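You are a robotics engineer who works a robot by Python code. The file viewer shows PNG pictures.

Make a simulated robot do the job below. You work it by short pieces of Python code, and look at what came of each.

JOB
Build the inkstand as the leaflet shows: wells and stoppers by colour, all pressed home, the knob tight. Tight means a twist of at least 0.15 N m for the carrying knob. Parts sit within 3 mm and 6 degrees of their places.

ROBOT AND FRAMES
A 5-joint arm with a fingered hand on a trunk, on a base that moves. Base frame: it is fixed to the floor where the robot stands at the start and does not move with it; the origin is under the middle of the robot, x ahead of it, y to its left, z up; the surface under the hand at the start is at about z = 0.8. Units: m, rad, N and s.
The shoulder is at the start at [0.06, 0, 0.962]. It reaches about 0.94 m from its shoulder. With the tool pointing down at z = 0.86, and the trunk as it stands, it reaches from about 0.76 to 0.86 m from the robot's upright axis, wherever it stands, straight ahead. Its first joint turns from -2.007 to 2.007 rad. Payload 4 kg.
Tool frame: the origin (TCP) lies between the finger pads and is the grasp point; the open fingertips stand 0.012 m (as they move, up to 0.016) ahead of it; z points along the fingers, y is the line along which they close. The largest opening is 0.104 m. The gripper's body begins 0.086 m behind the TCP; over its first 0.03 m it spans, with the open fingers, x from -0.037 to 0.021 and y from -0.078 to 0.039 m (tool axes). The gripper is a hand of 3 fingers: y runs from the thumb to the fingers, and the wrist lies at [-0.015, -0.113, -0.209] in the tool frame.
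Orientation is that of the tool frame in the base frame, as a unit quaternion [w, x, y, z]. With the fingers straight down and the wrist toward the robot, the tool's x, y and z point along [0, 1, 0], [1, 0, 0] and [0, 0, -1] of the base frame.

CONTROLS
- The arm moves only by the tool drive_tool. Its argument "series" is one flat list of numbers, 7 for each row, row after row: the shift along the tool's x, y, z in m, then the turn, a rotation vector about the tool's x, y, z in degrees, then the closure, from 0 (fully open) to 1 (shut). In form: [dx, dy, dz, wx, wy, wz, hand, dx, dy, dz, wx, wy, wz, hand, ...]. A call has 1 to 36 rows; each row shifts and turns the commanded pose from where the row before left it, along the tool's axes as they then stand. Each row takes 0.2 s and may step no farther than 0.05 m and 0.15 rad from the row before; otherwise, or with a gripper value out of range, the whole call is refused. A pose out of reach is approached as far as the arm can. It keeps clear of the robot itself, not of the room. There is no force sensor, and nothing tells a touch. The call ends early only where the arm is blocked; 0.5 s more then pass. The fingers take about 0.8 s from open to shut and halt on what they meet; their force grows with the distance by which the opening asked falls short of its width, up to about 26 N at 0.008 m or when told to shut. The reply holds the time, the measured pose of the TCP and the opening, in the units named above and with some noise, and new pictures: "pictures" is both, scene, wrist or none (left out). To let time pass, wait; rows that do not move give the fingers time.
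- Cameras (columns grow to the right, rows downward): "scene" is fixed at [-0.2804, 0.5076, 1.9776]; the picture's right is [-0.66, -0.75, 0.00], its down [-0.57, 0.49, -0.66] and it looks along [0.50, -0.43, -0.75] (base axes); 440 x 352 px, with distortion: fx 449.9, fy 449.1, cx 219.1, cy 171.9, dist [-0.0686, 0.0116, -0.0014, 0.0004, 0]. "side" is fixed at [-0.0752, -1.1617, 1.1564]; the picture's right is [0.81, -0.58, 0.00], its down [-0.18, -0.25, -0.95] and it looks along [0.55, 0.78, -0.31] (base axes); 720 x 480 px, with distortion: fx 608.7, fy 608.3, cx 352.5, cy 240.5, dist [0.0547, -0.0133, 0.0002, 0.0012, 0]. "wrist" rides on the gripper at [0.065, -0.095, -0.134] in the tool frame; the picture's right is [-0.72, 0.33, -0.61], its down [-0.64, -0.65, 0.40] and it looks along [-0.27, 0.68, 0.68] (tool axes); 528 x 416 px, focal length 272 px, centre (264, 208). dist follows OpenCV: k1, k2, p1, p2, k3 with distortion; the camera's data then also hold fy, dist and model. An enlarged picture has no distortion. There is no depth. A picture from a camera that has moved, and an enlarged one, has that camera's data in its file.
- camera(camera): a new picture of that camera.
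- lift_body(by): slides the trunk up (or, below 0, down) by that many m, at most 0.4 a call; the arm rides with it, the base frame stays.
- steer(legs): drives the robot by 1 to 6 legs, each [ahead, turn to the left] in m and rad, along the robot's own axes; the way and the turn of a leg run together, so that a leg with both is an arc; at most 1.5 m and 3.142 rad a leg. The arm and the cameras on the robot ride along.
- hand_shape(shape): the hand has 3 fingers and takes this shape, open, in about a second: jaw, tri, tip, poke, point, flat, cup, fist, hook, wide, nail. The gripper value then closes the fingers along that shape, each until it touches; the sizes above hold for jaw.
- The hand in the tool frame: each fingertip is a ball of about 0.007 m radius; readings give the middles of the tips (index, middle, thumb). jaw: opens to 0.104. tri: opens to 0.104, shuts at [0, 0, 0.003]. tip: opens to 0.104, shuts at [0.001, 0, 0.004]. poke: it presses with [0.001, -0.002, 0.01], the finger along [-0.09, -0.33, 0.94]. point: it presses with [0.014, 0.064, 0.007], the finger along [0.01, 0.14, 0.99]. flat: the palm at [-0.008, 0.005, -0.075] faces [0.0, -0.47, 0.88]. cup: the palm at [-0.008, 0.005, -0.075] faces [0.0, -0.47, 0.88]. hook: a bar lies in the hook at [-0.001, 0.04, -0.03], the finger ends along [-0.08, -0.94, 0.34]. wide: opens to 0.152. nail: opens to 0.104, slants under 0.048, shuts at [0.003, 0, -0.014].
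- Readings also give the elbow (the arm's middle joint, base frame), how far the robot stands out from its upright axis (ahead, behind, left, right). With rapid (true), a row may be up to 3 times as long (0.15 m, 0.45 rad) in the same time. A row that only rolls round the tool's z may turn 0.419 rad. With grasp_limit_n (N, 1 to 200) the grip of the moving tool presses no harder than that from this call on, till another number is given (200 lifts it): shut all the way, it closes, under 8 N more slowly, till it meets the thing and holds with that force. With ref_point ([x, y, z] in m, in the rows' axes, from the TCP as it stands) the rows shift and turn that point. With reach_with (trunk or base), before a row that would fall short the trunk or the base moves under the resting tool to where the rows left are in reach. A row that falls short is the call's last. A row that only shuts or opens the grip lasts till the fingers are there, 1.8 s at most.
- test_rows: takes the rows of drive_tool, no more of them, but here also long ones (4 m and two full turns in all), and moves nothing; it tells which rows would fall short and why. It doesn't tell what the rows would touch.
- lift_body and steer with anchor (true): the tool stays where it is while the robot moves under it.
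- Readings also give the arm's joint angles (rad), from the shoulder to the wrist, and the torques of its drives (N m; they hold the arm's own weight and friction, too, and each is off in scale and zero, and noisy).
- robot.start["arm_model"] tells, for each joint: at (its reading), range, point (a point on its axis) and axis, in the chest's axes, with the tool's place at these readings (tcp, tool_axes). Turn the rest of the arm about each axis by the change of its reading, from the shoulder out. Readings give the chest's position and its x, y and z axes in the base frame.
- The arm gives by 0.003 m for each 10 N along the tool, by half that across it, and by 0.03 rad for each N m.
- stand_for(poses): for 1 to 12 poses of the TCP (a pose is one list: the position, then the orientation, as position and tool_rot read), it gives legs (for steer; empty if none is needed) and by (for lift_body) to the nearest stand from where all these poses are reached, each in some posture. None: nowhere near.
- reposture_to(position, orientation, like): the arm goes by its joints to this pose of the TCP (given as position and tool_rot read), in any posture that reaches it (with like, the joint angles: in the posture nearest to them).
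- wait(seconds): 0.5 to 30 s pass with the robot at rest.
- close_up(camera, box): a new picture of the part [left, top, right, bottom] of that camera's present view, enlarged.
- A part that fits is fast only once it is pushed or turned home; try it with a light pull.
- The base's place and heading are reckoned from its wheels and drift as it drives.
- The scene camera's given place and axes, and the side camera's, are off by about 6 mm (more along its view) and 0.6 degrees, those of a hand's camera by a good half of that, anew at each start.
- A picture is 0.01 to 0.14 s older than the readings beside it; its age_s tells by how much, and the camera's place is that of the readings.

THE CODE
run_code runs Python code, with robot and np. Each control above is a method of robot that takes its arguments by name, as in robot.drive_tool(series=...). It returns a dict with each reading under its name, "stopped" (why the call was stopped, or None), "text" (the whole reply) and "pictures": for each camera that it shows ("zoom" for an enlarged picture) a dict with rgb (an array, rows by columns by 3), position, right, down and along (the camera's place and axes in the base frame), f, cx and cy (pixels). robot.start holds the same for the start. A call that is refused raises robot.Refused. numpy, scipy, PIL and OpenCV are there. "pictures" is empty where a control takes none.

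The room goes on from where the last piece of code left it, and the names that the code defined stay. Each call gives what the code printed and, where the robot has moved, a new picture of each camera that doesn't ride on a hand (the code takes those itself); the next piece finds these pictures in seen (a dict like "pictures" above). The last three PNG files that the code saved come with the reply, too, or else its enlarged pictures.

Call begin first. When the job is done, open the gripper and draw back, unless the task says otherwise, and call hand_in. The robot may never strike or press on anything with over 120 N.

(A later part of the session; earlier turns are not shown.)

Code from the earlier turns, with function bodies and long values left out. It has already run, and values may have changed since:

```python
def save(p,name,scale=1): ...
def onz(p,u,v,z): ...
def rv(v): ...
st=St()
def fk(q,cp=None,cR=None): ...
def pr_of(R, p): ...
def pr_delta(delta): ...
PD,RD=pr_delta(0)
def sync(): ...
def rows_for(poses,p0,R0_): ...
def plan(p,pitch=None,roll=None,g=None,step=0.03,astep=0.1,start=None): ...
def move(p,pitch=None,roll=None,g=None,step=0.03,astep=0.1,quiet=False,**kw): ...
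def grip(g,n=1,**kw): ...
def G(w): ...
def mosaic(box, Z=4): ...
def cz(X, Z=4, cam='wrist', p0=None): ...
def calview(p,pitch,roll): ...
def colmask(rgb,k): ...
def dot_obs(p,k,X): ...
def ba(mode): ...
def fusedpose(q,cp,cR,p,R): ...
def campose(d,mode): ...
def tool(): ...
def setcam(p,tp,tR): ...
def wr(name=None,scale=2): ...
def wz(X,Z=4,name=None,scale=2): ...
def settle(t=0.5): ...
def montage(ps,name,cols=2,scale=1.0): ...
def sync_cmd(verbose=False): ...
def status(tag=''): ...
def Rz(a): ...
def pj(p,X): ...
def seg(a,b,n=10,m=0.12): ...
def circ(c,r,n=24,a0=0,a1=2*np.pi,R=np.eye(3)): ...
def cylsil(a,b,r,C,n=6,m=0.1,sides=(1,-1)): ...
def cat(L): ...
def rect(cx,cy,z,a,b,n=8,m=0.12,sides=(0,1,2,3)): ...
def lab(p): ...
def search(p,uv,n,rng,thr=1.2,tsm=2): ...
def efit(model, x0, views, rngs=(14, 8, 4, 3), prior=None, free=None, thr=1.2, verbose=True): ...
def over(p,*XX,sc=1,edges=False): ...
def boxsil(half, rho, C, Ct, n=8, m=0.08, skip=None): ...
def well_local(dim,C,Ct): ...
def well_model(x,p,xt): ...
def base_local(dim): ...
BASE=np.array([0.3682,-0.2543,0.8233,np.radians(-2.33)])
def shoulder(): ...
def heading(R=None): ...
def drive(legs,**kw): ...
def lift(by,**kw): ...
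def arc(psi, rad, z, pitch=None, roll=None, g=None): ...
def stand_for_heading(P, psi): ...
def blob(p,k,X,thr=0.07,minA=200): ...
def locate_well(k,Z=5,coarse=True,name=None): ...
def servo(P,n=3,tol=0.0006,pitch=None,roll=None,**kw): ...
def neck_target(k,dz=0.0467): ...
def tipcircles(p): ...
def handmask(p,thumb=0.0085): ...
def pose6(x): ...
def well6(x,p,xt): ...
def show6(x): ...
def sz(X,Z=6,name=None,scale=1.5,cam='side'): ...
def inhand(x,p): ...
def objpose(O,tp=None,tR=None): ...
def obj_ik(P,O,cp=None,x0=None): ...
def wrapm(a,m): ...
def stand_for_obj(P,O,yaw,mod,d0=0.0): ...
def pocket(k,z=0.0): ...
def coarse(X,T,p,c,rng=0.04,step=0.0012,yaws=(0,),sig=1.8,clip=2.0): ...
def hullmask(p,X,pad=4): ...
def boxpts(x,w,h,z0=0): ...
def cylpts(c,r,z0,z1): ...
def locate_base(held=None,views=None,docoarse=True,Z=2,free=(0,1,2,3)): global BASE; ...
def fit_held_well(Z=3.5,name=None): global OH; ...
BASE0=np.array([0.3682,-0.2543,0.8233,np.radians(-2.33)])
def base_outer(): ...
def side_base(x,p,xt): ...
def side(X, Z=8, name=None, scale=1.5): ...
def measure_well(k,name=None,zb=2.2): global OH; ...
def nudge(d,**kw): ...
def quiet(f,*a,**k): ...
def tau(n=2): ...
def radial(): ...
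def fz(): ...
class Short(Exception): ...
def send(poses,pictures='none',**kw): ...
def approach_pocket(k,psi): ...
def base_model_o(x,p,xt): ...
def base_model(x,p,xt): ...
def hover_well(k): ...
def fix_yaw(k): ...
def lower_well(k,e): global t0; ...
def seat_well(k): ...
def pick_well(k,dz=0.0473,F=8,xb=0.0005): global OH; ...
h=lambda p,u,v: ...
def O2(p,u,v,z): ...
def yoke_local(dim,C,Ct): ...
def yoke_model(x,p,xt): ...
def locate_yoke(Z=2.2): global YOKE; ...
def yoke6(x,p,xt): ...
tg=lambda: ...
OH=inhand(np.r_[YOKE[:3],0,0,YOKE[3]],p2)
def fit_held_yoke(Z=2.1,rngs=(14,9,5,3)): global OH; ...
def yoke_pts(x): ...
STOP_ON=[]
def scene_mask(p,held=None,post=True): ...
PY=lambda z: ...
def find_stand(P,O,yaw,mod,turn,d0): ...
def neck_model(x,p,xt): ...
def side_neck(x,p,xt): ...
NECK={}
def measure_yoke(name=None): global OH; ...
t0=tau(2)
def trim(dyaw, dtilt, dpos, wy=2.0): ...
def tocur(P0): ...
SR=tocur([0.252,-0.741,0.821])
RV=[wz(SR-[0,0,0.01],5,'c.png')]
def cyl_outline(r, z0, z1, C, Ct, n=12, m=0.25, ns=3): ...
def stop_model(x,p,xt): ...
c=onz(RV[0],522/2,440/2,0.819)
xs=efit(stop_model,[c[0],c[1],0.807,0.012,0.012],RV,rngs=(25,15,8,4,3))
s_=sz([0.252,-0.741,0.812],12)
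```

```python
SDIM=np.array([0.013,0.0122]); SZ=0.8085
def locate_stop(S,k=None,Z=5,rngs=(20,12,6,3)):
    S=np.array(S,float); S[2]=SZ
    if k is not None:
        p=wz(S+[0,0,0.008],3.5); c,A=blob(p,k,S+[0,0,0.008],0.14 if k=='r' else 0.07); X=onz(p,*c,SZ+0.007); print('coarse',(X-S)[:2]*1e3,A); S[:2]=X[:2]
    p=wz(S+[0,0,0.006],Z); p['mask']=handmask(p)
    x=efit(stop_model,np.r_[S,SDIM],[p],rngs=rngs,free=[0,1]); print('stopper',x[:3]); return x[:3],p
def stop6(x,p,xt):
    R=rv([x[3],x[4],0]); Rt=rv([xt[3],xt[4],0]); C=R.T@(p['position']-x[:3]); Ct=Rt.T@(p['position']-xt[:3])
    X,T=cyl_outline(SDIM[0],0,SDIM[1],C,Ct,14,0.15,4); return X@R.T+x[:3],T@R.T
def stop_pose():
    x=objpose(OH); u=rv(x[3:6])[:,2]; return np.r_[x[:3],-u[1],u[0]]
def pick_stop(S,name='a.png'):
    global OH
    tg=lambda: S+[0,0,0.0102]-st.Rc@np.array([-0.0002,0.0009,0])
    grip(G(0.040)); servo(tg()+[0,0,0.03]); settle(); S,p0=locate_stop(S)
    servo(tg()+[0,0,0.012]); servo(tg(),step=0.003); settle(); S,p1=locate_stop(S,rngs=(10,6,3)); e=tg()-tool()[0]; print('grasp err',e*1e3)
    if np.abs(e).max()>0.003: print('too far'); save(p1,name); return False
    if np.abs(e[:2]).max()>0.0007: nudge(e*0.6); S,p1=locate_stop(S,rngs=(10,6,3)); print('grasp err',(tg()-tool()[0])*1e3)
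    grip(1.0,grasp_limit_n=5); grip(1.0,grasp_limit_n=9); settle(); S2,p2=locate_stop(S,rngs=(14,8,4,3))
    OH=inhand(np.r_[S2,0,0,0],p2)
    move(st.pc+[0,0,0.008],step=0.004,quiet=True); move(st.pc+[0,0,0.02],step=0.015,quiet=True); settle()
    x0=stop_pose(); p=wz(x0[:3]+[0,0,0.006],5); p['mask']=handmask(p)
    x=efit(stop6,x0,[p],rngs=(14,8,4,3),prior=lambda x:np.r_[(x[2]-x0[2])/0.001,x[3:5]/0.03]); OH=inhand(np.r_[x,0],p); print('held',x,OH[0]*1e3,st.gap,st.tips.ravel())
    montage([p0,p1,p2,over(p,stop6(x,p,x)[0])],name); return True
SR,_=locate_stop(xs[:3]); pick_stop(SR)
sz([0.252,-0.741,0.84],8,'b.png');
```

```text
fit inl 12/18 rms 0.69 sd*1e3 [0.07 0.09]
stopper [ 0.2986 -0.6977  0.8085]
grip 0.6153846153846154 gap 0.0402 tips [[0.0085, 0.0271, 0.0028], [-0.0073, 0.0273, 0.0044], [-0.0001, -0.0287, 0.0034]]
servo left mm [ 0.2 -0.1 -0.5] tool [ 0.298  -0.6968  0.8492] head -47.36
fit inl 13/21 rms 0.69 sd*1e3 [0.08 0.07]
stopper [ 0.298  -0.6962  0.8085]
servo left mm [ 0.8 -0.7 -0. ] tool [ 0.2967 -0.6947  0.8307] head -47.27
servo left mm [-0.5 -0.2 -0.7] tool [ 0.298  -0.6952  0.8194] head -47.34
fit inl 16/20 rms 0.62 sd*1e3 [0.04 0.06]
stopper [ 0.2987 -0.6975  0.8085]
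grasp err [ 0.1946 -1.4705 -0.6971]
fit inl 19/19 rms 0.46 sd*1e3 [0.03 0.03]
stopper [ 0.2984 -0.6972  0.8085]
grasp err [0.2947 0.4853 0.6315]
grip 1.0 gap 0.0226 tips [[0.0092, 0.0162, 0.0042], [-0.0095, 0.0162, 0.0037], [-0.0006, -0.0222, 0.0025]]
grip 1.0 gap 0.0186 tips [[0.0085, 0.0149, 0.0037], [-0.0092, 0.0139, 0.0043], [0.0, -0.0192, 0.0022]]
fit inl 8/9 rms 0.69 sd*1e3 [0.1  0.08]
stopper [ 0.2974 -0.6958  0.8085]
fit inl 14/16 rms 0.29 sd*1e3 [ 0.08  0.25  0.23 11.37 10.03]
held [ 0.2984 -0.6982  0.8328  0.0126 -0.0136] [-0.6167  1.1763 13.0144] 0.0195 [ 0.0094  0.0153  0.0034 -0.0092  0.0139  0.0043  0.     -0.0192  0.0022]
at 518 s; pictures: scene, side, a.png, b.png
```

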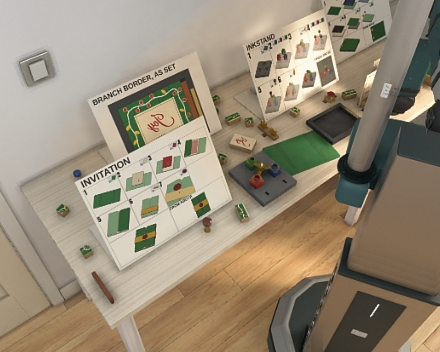

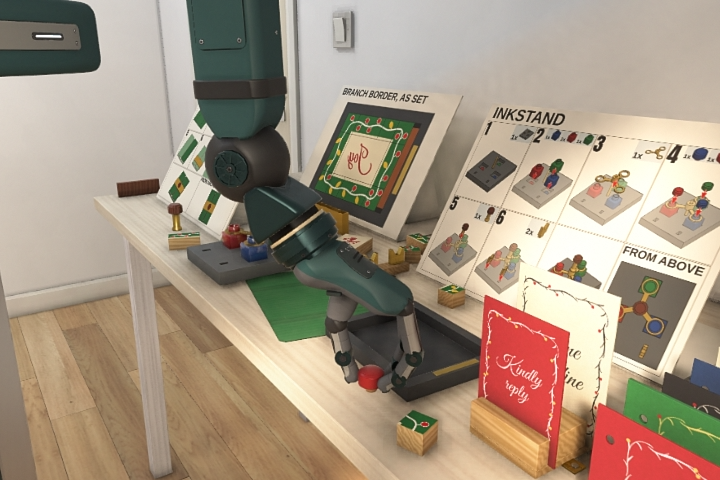

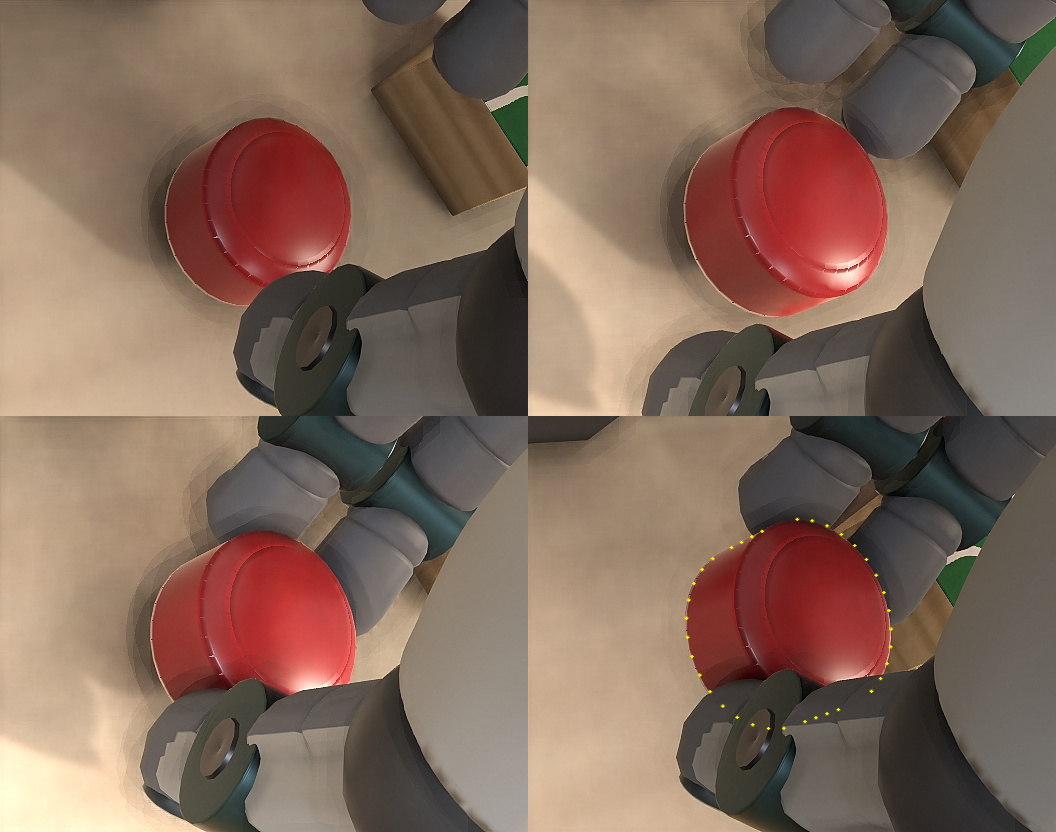

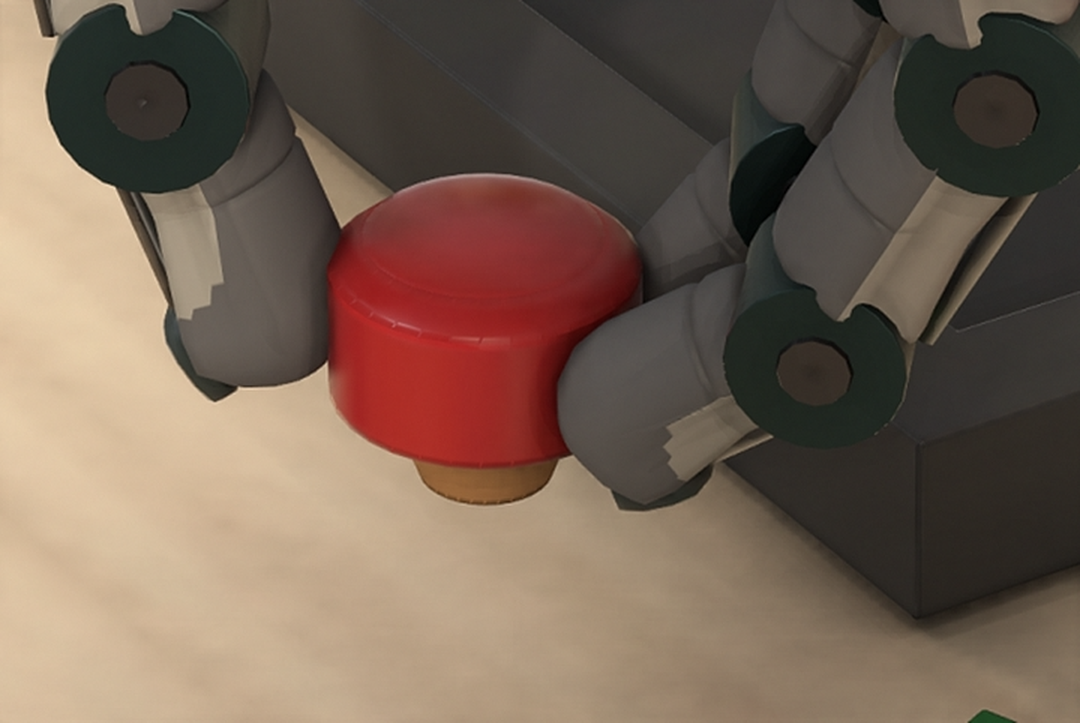

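```python
def stop_pts(x): 
    R=rv([x[3],x[4],0]); return np.vstack([cylpts([0,0,0],0.013,0,0.014),cylpts([0,0,0],0.007,-0.0085,0)])@R.T+x[:3]
def neck(k): return BASE[:3]+Rz(BASE[3])@NECK[k]
def neck2(x,p,xt):
    a=np.arctan2(*(p['position']-xt[:3])[1::-1])
    return cat([circ(x[:3]-[0,0,0.0002],0.0072,16),circ(x[:3]-[0,0,0.0002],0.0092,12,a+np.pi-1.3,a+np.pi+1.3),cylsil(x[:3]-[0,0,0.0075],x[:3]-[0,0,0.002],0.01,p['position'],5)])
def measure_neck(k,held=None):
    c=neck(k); v=wz(c,5); v['mask']=handmask(v); s_=side(c,12)
    if held is not None: v['mask']|=hullmask(v,held,3); s_['mask']=hullmask(s_,held,3)
    x=efit(neck2,c,[v,s_],rngs=(10,6,4,3)); NECK[k]=Rz(BASE[3]).T@(x-BASE[:3]); print('NECK',k,'off nominal',((x-pocket(k))*1e3).round(2))
    return [over(v,neck2(x,v,x)[0]),over(s_,neck2(x,s_,x)[0])[30:446,96:624]]
def measure_stop(k,name=None,extra=[],fixz=False):
    global OH
    x0=stop_pose(); locate_base(stop_pts(x0),views=[wz(BASE[:3]-[0.02,0,0],1.7)],docoarse=False)
    p=wz(x0[:3]+[0,0,0.003],5); p['mask']=handmask(p); s_=side(x0[:3],12)
    def mdl(x,v,xt):
        X,T=stop6(x,v,xt)
        if v is s_ and xt[2]-0.0085>neck(k)[2]-0.001:
            R=rv([x[3],x[4],0]); a=np.arctan2(*(v['position']-xt[:3])[1::-1]); X2,T2=circ([0,0,-0.0085],0.0058,10,a-1.2,a+1.2); return np.vstack([X,X2@R.T+x[:3]]),np.vstack([T,T2@R.T])
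        return X,T
    x=efit(mdl,x0,[p,s_],rngs=(20,12,6,4,3) if fixz else (10,6,4,3),prior=lambda x:(x[3:5]-x0[3:5])/0.03); OH=inhand(np.r_[x,0],p)
    u=rv([x[3],x[4],0])[:,2]; e=x[:3]-u*0.0085-neck(k)
    print('STOP plug end err mm',(e*1e3).round(2),'tilt',np.degrees(u[:2]).round(2),'in hand',(OH[0]*1e3).round(2),st.gap)
    if name: montage(extra+[over(p,mdl(x,p,x)[0],neck2(neck(k),p,neck(k))[0]),over(s_,mdl(x,s_,x)[0],neck2(neck(k),s_,neck(k))[0])[30:446,96:624]],name)
    return e
def stop_over(k):
    p,pi_,ro,yaw,ok=obj_ik(neck(k)+[0,0,0.06],OH); move(p+[0,0,0.05],PD,RD,quiet=True); move(p,quiet=True); settle()
    locate_base(stop_pts(stop_pose()),Z=1.7)
    p,pi_,ro,yaw,ok=obj_ik(neck(k)+[0,0,0.034],OH); move(p,quiet=True,step=0.012); settle()
    locate_base(stop_pts(stop_pose()),Z=1.7,docoarse=False)
    ims=measure_neck(k,stop_pts(stop_pose())); return measure_stop(k,'a.png',ims,fixz=True)
move(st.pc+[0,0,0.12],quiet=True); move([0.33,-0.40,1.0],quiet=True)
e=stop_over('r')
```

```text
coarse 1.08 [-0.4  2.   0. ] 1.0
fit inl 72/72 rms 0.47 sd*1e3 [0.07 0.08 0.21 0.9 ]
base [ 0.391  -0.2086  0.8238] 0.81
fit inl 71/72 rms 0.41 sd*1e3 [0.06 0.06 0.14 0.74]
base [ 0.3907 -0.2093  0.8234] 0.73
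fit inl 61/71 rms 0.68 sd*1e3 [0.05 0.03 0.04]
NECK r off nominal [-0.04 -0.01 35.32]
fit inl 79/84 rms 0.41 sd*1e3 [0.06 0.06 0.14 0.76]
base [ 0.3907 -0.2094  0.8235] 0.73
fit inl 29/44 rms 0.59 sd*1e3 [0.08 0.08 0.04 4.17 5.96]
STOP plug end err mm [-0.87  2.73 26.88] tilt [ 0.95 -3.64] in hand [ 0.03  0.38 11.34] 0.0192
at 527 s; pictures: scene, side, a.png
```

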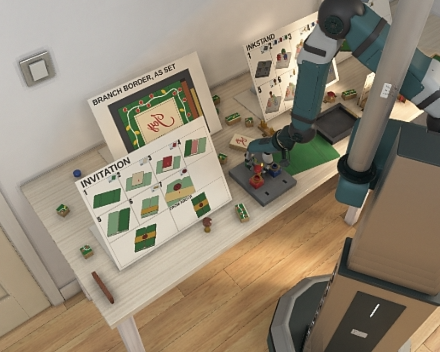

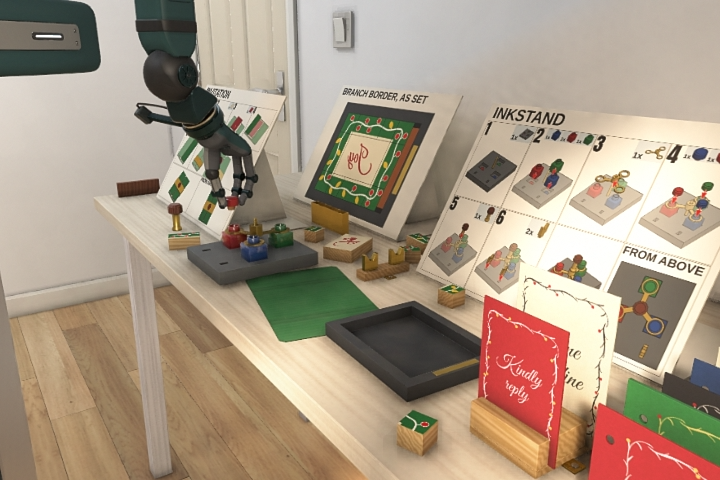

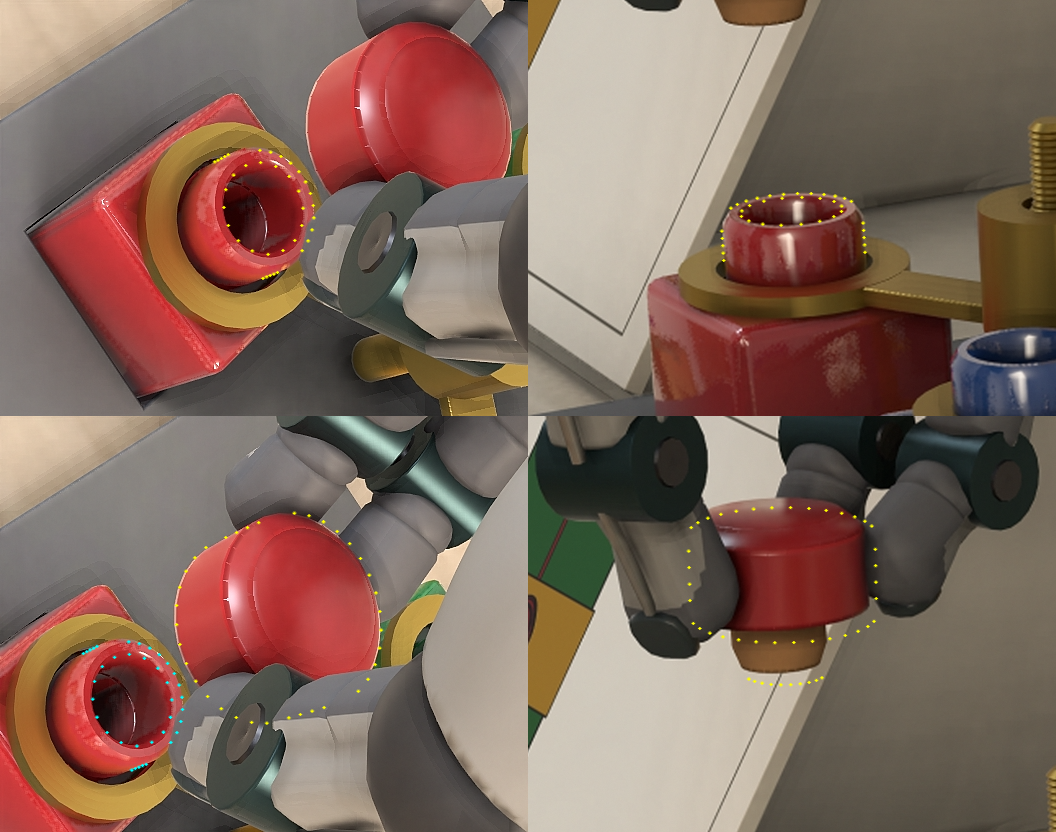

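```python
def stop_side(x,v,xt,ztop):
    R=rv([x[3],x[4],0]); a=np.arctan2(*(v['position']-xt[:3])[1::-1]); C=R.T@(v['position']-x[:3])
    L=[circ([0,0,0],0.013,10,a-0.75,a+0.75),circ([0,0,0.0139],0.0104,8,a+np.pi-0.8,a+np.pi+0.8)]
    if xt[2]-0.008>ztop+0.001: L.append(circ([0,0,-0.008],0.0058,10,a-1.2,a+1.2))
    if xt[2]-0.005>ztop: L.append(cylsil([0,0,-0.0052],[0,0,-0.0032],0.0068,C,5))
    X,T=cat(L); return X@R.T+x[:3],T@R.T
def measure_stop(k,name=None,extra=[],fixz=False):
    global OH
    x0=stop_pose(); locate_base(stop_pts(x0),views=[wz(BASE[:3]-[0.02,0,0],1.7)],docoarse=False)
    p=wz(x0[:3]+[0,0,0.003],5); p['mask']=handmask(p); s_=side(x0[:3],12)
    mdl=lambda x,v,xt: stop_side(x,v,xt,neck(k)[2]) if v is s_ else stop6(x,v,xt)
    if fixz:
        x0[3:5]=0; d=x0[:3]-p['position']; d/=np.linalg.norm(d); best=None
        for t in np.arange(-0.005,0.0051,0.0005):
            xx=x0.copy(); xx[:3]+=d*t; X,T=mdl(xx,s_,xx); uv=pj(s_,X); tt=pj(s_,X+T*1e-4)-uv; tt/=np.linalg.norm(tt,axis=1)[:,None]
            off,ok=search(s_,uv,np.c_[tt[:,1],-tt[:,0]],10,2.0); sc=(ok*np.exp(-off**2/18)).sum()
            if best is None or sc>best[0]: best=(sc,xx)
        x0=best[1]
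    x=efit(mdl,x0,[p,s_],rngs=(10,6,4,3),prior=lambda x:(x[3:5]-x0[3:5])/0.03); OH=inhand(np.r_[x,0],p)
    u=rv([x[3],x[4],0])[:,2]; e=x[:3]-u*0.008-neck(k)
    print('STOP plug end err mm',(e*1e3).round(2),'tilt',np.degrees(u[:2]).round(2),'in hand',(OH[0]*1e3).round(2),st.gap)
    if name: montage(extra+[over(p,mdl(x,p,x)[0],neck2(neck(k),p,neck(k))[0]),over(s_,mdl(x,s_,x)[0])[30:446,96:624]],name)
    return e
e=measure_stop('r','a.png',fixz=True)
def level_over(k,z):
    p,pi_,ro,yaw,ok=obj_ik(neck(k)+[0,0,0.008+z],OH); move(p+(st.pc-tool()[0]),pi_,ro,step=0.006,quiet=True); settle()
level_over('r',0.005); e=quiet(measure_stop,'r','b.png')
```

```text
fit inl 77/84 rms 0.40 sd*1e3 [0.06 0.06 0.14 0.73]
base [ 0.3907 -0.2094  0.8234] 0.73
fit inl 42/52 rms 0.36 sd*1e3 [0.03 0.03 0.02 1.62 2.8 ]
STOP plug end err mm [-1.6   1.87 28.46] tilt [0.07 0.72] in hand [ 0.12 -0.49 10.29] 0.0192
STOP plug end err mm [1.04 0.3  5.78] tilt [0.02 0.27] in hand [ 0.08 -0.49 10.41] 0.0192
at 529 s; pictures: scene, side, a.png, b.png
```

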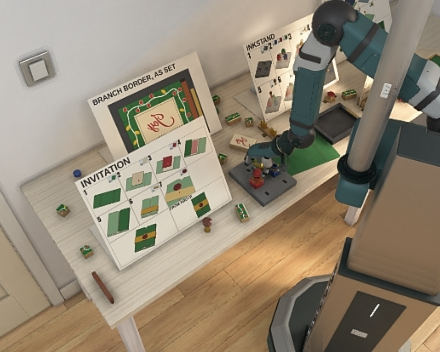

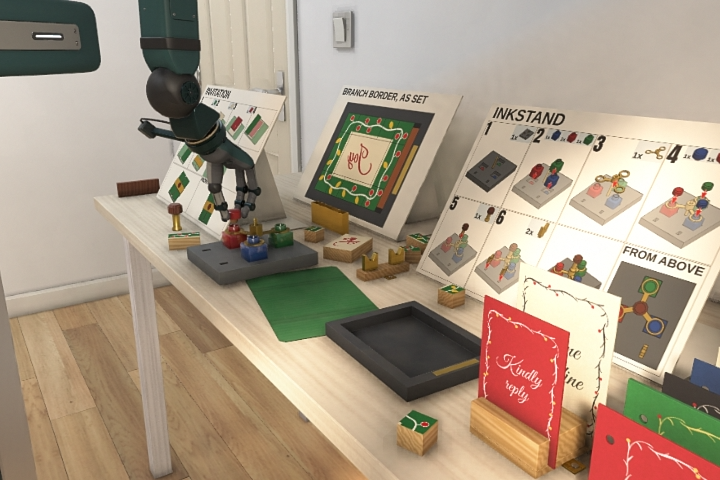

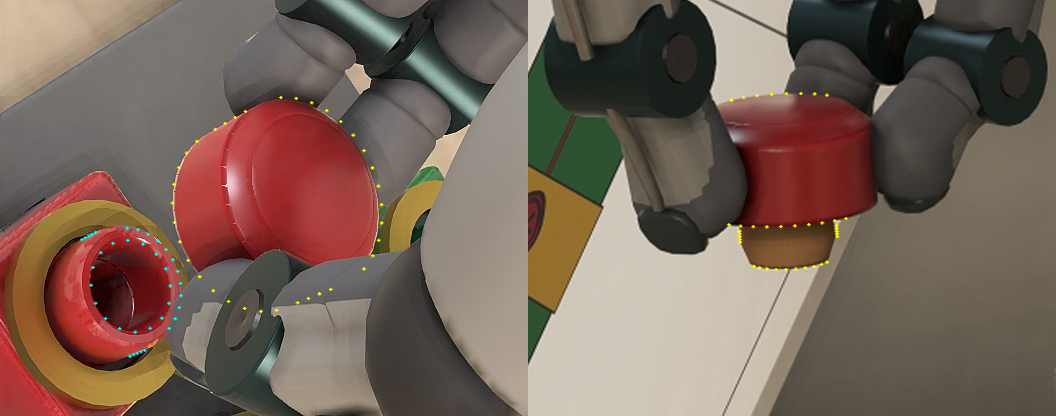

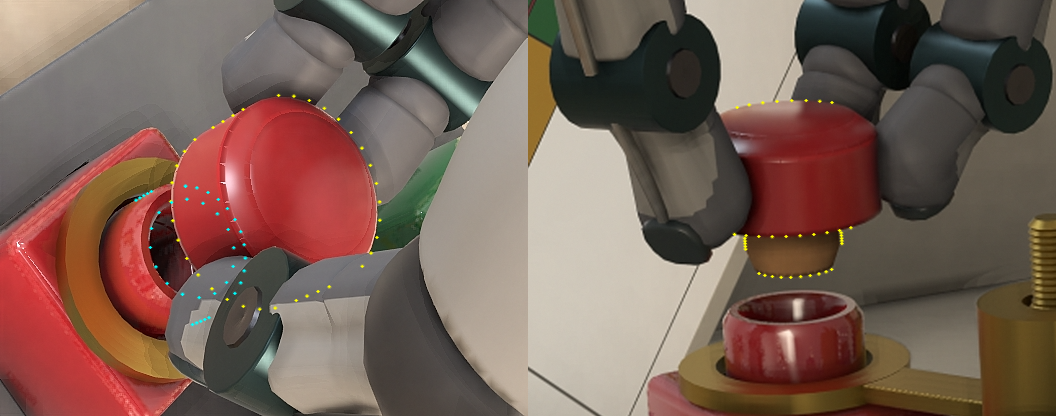

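```python
def insert_stop(k,e):
    global t0
    t0=tau(2)
    nudge([-e[0]*0.7,-e[1]*0.7,0.0015-e[2]],step=0.002); e=quiet(measure_stop,k)
    for i in range(3):
        if np.abs(e[:2]).max()<0.0005: break
        nudge([-e[0]*0.55,-e[1]*0.55,0]); e=quiet(measure_stop,k)
    nudge([-e[0]*0.4,-e[1]*0.4,-0.002-e[2]],step=0.0012); print('F',fz().round(1)); e=quiet(measure_stop,k,'a.png')
    return e
e=insert_stop('r',e)
for i in range(6):
    nudge([-e[0]*0.3,-e[1]*0.3,-0.002],step=0.001); print('F',fz().round(1)); e=quiet(measure_stop,'r','b.png')
    if fz()>9: break
```

```text
STOP plug end err mm [-0.82 -0.29  1.13] tilt [ 0.4 -0.6] in hand [ 0.24 -0.39 10.48] 0.018
STOP plug end err mm [ 0.18 -1.07  0.81] tilt [0.84 0.26] in hand [ 0.19 -0.4  10.57] 0.018
STOP plug end err mm [-0.8  -0.38  0.65] tilt [1.24 0.13] in hand [ 0.3  -0.63 10.34] 0.018
STOP plug end err mm [0.12 0.5  0.44] tilt [1.31 0.09] in hand [ 0.23 -0.52 10.63] 0.018
F -0.4
STOP plug end err mm [-0.02 -0.61 -1.48] tilt [1.19 0.58] in hand [-0.12 -0.62 10.42] 0.0184
F 0.2
STOP plug end err mm [ 0.27 -0.48 -4.17] tilt [1.08 0.49] in hand [-0.1  -0.66 10.37] 0.0184
F -0.6
STOP plug end err mm [ 0.12  0.16 -6.  ] tilt [1.28 0.52] in hand [-0.14 -0.65 10.42] 0.0184
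F 0.0
STOP plug end err mm [-0.18  0.17 -8.02] tilt [0.25 1.  ] in hand [-0.11 -0.69 10.54] 0.0172
F 1.6
STOP plug end err mm [ 0.1   0.07 -8.16] tilt [-0.02  0.73] in hand [-0.13 -0.54 10.36] 0.0172
F 5.6
STOP plug end err mm [ 0.08  0.02 -8.19] tilt [-0.1   0.73] in hand [-0.05 -0.82  9.54] 0.0173
F 8.2
STOP plug end err mm [ 0.1   0.05 -8.2 ] tilt [0.24 0.61] in hand [-0.1  -0.89  9.13] 0.0176
at 543 s; pictures: scene, side, a.png, b.png
```

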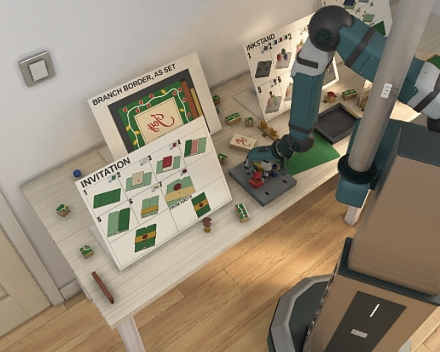

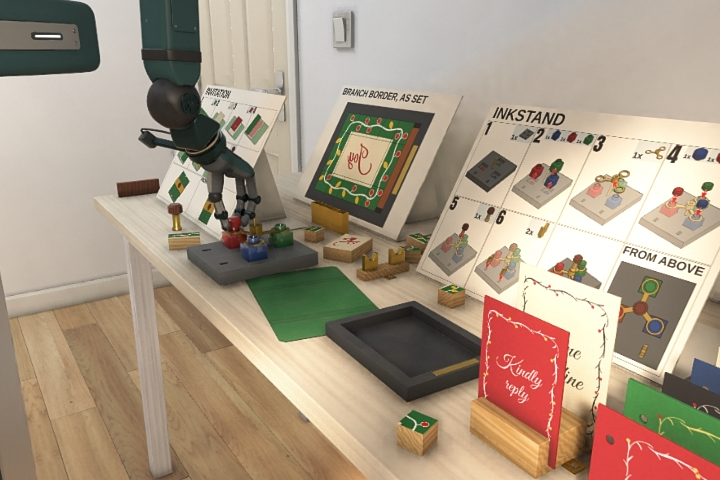

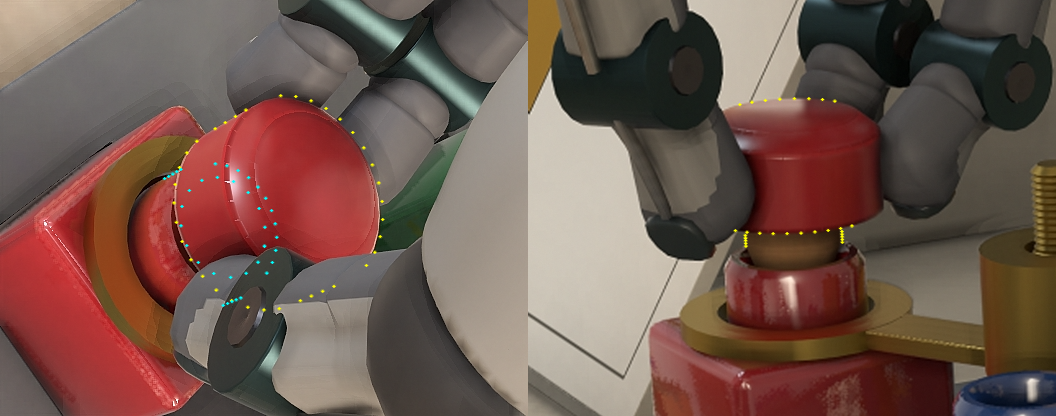

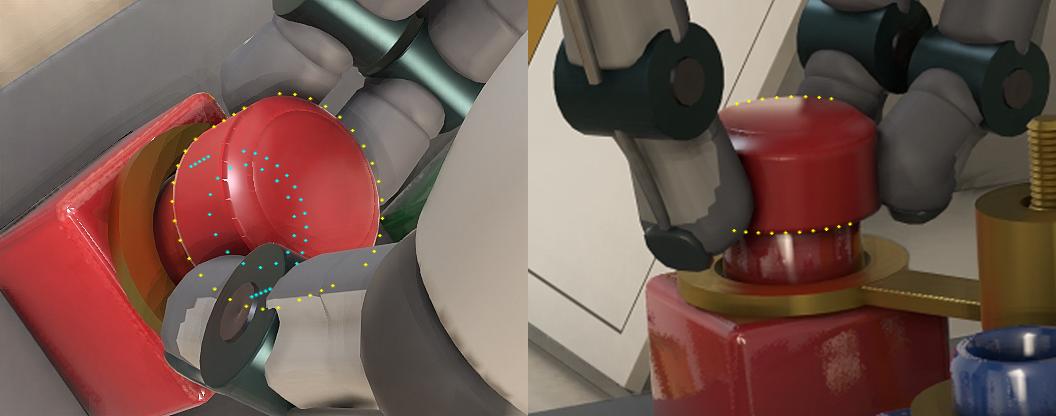

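```python
A=side(neck('r')-[0,0,0.012],10)
nudge([0,0,tool()[0][2]-st.pc[2]+0.001],step=0.002); print(fz().round(1))
nudge([0,0,0.002],step=0.001); print(fz().round(1)); e=quiet(measure_stop,'r')
B=side(neck('r')-[0,0,0.012],10)
montage([A['rgb'][:,96:624],B['rgb'][:,96:624]],'a.png')
```

```text
1.5
-1.1
STOP plug end err mm [ 0.16  0.02 -6.15] tilt [1.02 0.54] in hand [ 0.06 -0.67 10.5 ] 0.0169
at 547 s; pictures: scene, side, a.png
```

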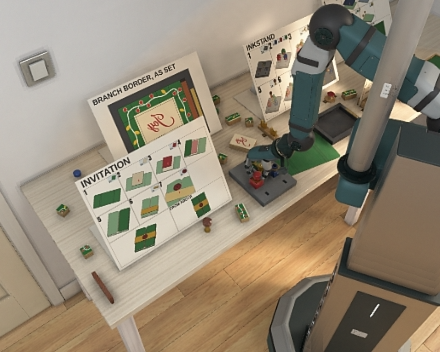

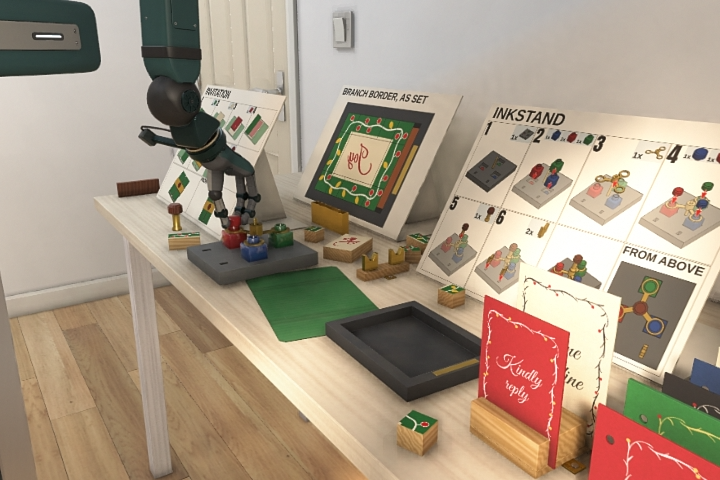

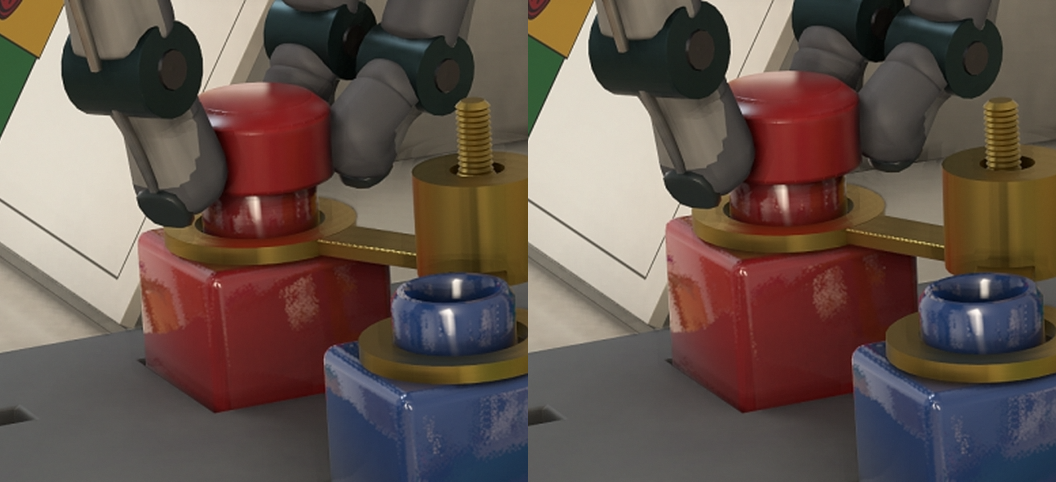

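```python
def finish_stop(k,F=9):
    for i in range(6):
        nudge([0,0,-0.002],step=0.001)
        if fz()>F: break
    print('F',fz().round(1)); e=quiet(measure_stop,k)
    nudge([0,0,tool()[0][2]-st.pc[2]],step=0.003)
    grip(G(0.034)); move(st.pc+[0,0,0.03],step=0.007,quiet=True); move(st.pc+[0,0,0.06],quiet=True); STOP_ON.append(k)
finish_stop('r')
side(BASE[:3]+[0,0,0.025],6,'a.png')
SG=tocur([0.722,-0.358,0.8085]); print(SG,shoulder())
move([0.45,-0.28,1.02],PD,RD); move([0.60,-0.30,1.0],quiet=True); settle(); G1=wr('b.png')
```

```text
F 9.1
STOP plug end err mm [ 0.82 -0.14 -9.92] tilt [ 0.73 -0.64] in hand [-0.36  0.18 10.26] 0.0181
grip 0.673076923076923 gap 0.0336 tips [[0.0086, 0.0246, 0.0033], [-0.0087, 0.0246, 0.0039], [-0.0004, -0.0252, 0.0035]]
[ 0.7492 -0.295   0.8086] [-0.0444 -0.3476  1.3073]
 tool [ 0.45   -0.2811  1.0183] err mm [ 0.  -1.1 -1.7] rot [-0.07  0.04  0.03] gap 0.0336 q [-1.133  0.661  2.159 -0.323 -0.002] tau [ -0.74 -14.9   -4.05  -0.66  -0.12] t 557.5
at 560 s; pictures: scene, side, a.png, b.png
```

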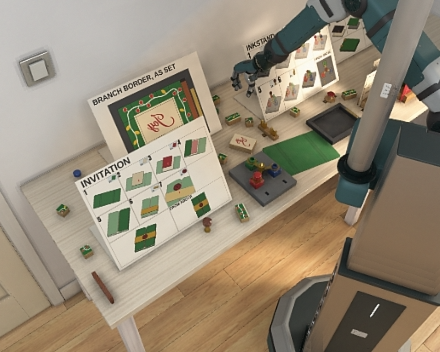

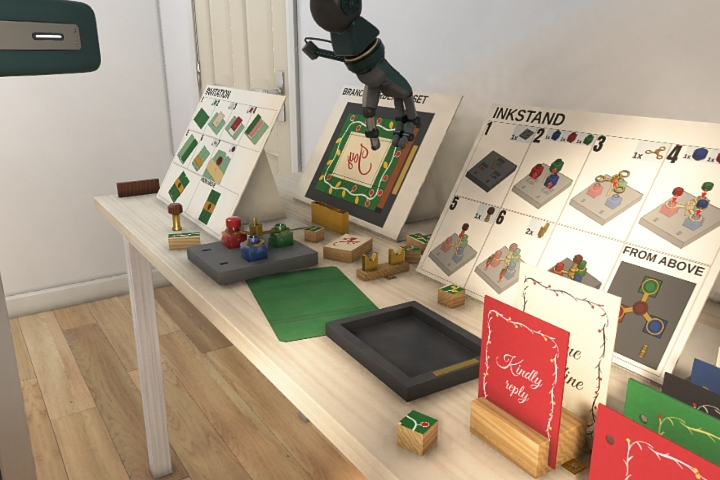

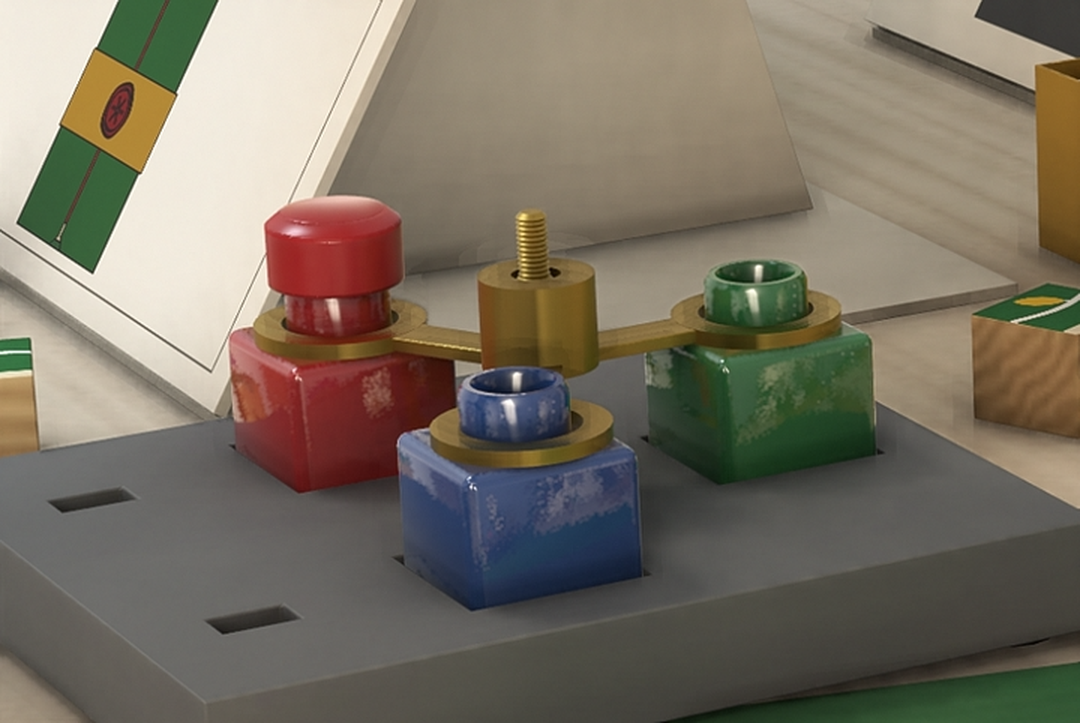

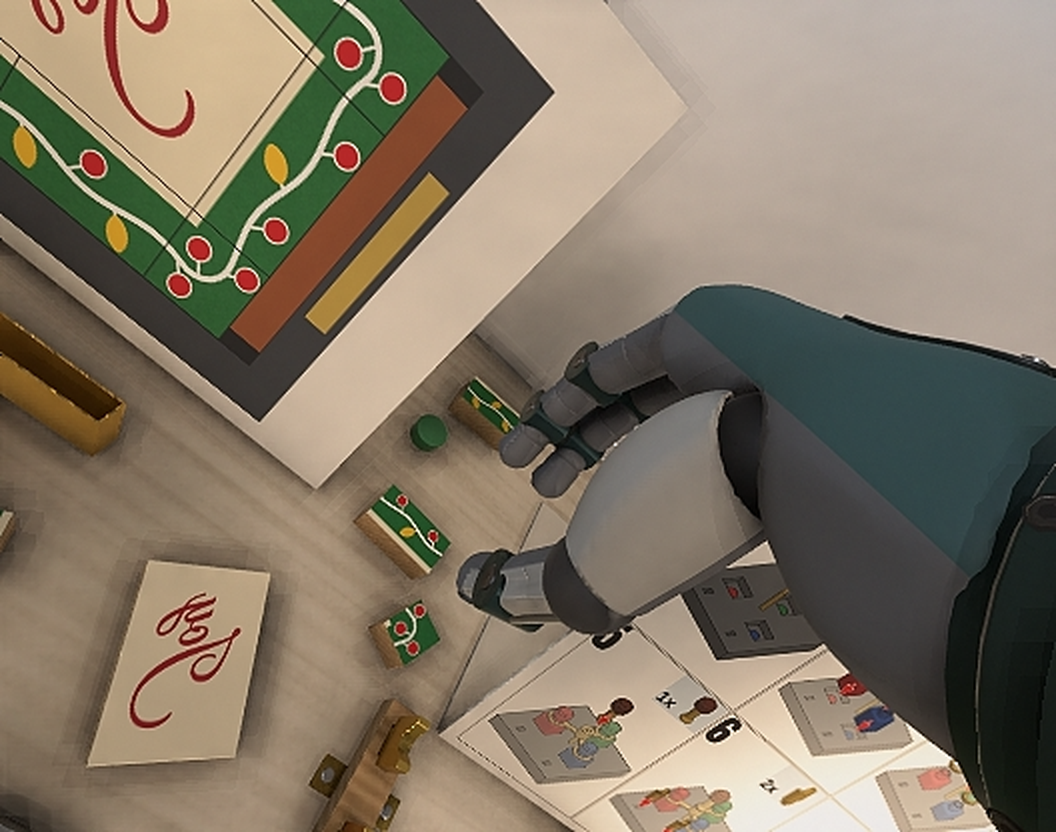

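```python
print('border bot',O2(G1,316,489,0.8),'top',O2(G1,688,108,1.067),'green',O2(G1,430,431,0.82))
print('block far',[O2(G1,u,v,0.823) for u,v in[(475,378),(462,394),(519,416),(505,433)]])
print('block near',[O2(G1,u,v,0.823) for u,v in[(395,484),(370,507),(451,545),(430,567)]])
print('ink bot',O2(G1,440,735,0.8),'foot',O2(G1,542,503,0.803),'wall',O2(G1,480,338,0.8))
print('ink top (from start)',tocur([0.70,-0.466,1.07]))
wz([0.75,-0.30,0.81],3,'a.png');
```

```text
border bot [ 0.6578 -0.2547  0.8   ] top [ 0.8002 -0.2528  1.067 ] green [ 0.7378 -0.2872  0.82  ]
block far [array([ 0.8062, -0.2896,  0.823 ]), array([ 0.7835, -0.2891,  0.823 ]), array([ 0.8095, -0.3388,  0.823 ]), array([ 0.7844, -0.3361,  0.823 ])]
block near [array([ 0.6839, -0.2896,  0.823 ]), array([ 0.6599, -0.2858,  0.823 ]), array([ 0.676 , -0.3449,  0.823 ]), array([ 0.6543, -0.3402,  0.823 ])]
ink bot [ 0.5851 -0.4091  0.8   ] foot [ 0.7731 -0.4029  0.803 ] wall [ 0.8709 -0.2748  0.8   ]
ink top (from start) [ 0.733  -0.404   1.0701]
at 560 s; pictures: a.png
```

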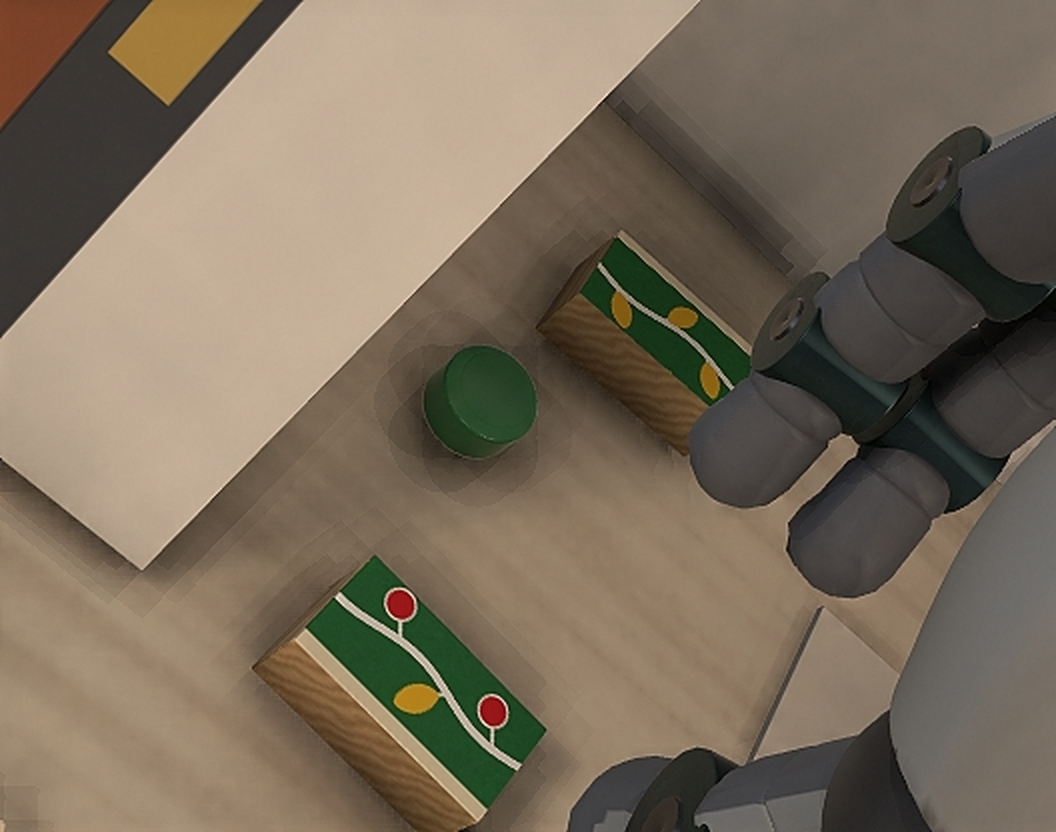

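```python
move([0.40,-0.33,1.17],PD,RD,quiet=True)
arc(np.radians(-25),0.45,1.17)
drive([[0,np.radians(59)]])
arc(np.radians(-3),0.43,1.17)
drive([[0.14,0]])
PL,RL=pr_delta(np.radians(-12))
move([0.62,-0.315,1.02],PL,RL,g=G(0.031)); settle()
G2=wr('a.png'); sz([0.66,-0.35,0.95],3,'b.png');
```

```text
tool [ 0.3662 -0.5395  1.1691] err mm [ 1.  -1.2 -0.9] rot [-0.16  0.03  0.24] gap 0.0336 q [-0.559  0.166  2.318  0.012 -0.005] tau [-0.04 -9.5  -5.42 -0.82 -0.15] t 563.7
base [-0.0758 -0.2946 -0.003 ] -0.2 shoulder [-0.0154 -0.2968  1.3075] tcp [ 0.3637 -0.0488  1.1693] stopped None
 tool [ 0.4147 -0.3202  1.1707] err mm [ 0.7 -1.   0.7] rot [ 0.01 -0.1  -0.12] gap 0.0336 q [ 0.079  0.108  2.391 -0.005  0.   ] tau [-0.15 -8.51 -5.62 -0.59 -0.15] t 569.0
base [ 0.0668 -0.301  -0.003 ] -0.2 shoulder [ 0.1211 -0.2991  1.3076] tcp [ 0.5522 -0.3219  1.1723] stopped None
 tool [ 0.6183 -0.3147  1.0199] err mm [-1.7  0.3 -0.1] rot [ 0.09  0.22 -0.04] gap 0.0311 q [ 0.07   0.66   2.194 -0.372  0.265] tau [ -0.11 -14.57  -2.84  -0.77  -0.09] t 572.0
at 572 s; pictures: scene, side, a.png, b.png
```

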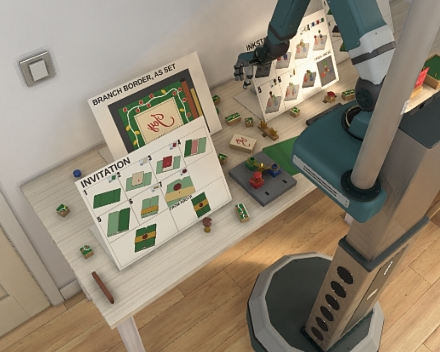

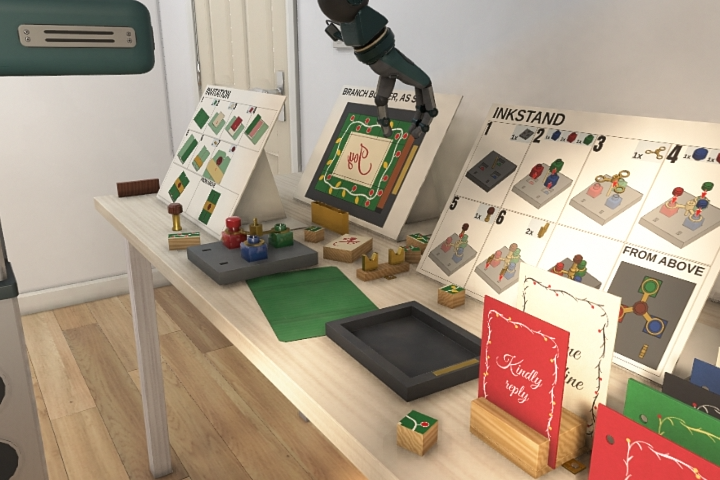

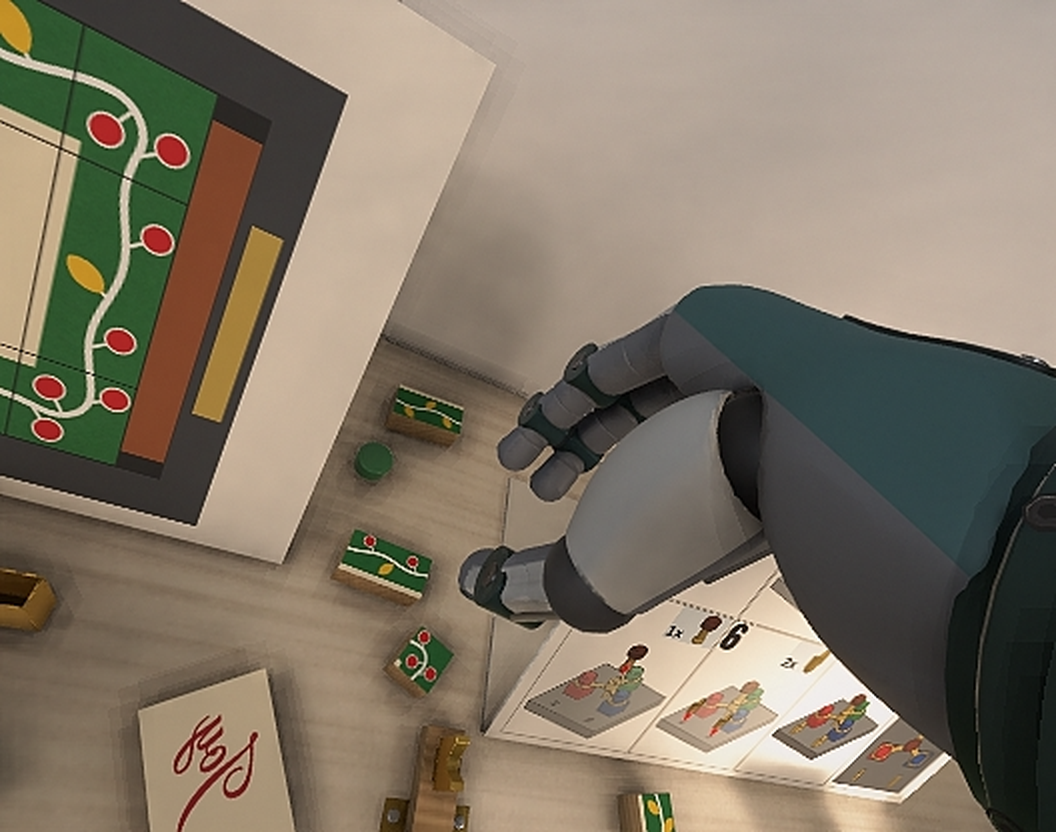

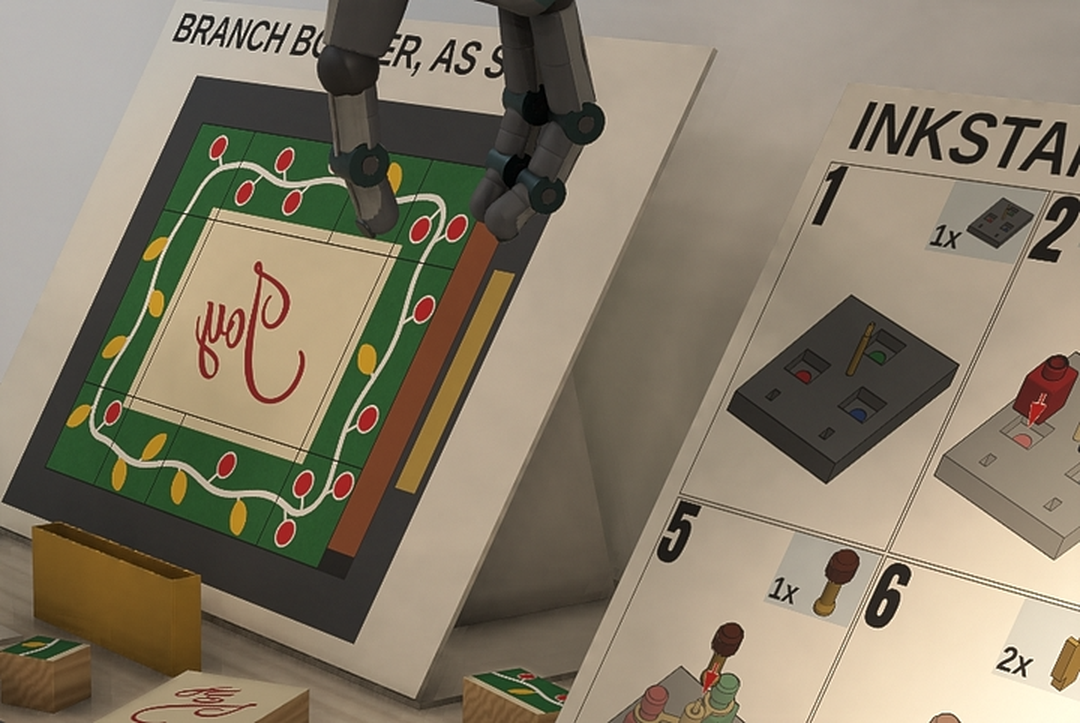

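```python
eb=O2(G2,281,563,0.802); et=O2(G2,496,66,1.067); SG=O2(G2,374,459,0.82); print('border bot',eb,'top',et,'green',SG)
print('block far',[O2(G2,u,v,0.823) for u,v in[(400,385),(392,411),(465,406),(460,434)]],'ink bot',O2(G2,486,735,0.8))
move([SG[0]-0.05,SG[1]-0.025,0.92],quiet=True); move([SG[0]-0.003,SG[1]-0.015,0.87],step=0.015); settle()
SG,p=locate_stop(SG,'g'); w=wr('a.png'); save({'rgb':over(p,stop_model(np.r_[SG,SDIM],p,np.r_[SG,SDIM])[0],sc=1.5)},'b.png')
```

```text
border bot [ 0.6563 -0.2599  0.802 ] top [ 0.801  -0.2597  1.067 ] green [ 0.7379 -0.2937  0.82  ]
block far [array([ 0.8073, -0.296 ,  0.823 ]), array([ 0.7809, -0.2958,  0.823 ]), array([ 0.8119, -0.352 ,  0.823 ]), array([ 0.7832, -0.3523,  0.823 ])] ink bot [ 0.583  -0.4151  0.8   ]
 tool [ 0.7361 -0.3097  0.869 ] err mm [ 1.2 -1.  -1. ] rot [-0.17  0.18  0.14] gap 0.0311 q [ 0.047  1.213  1.567 -0.298  0.258] tau [ -0.6  -19.79  -3.16  -0.74  -0.19] t 575.2
coarse [ 1.6669 -0.5135] 10407
fit inl 18/27 rms 0.28 sd*1e3 [0.02 0.02]
stopper [ 0.7394 -0.294   0.8085]
at 576 s; pictures: scene, side, a.png, b.png
```

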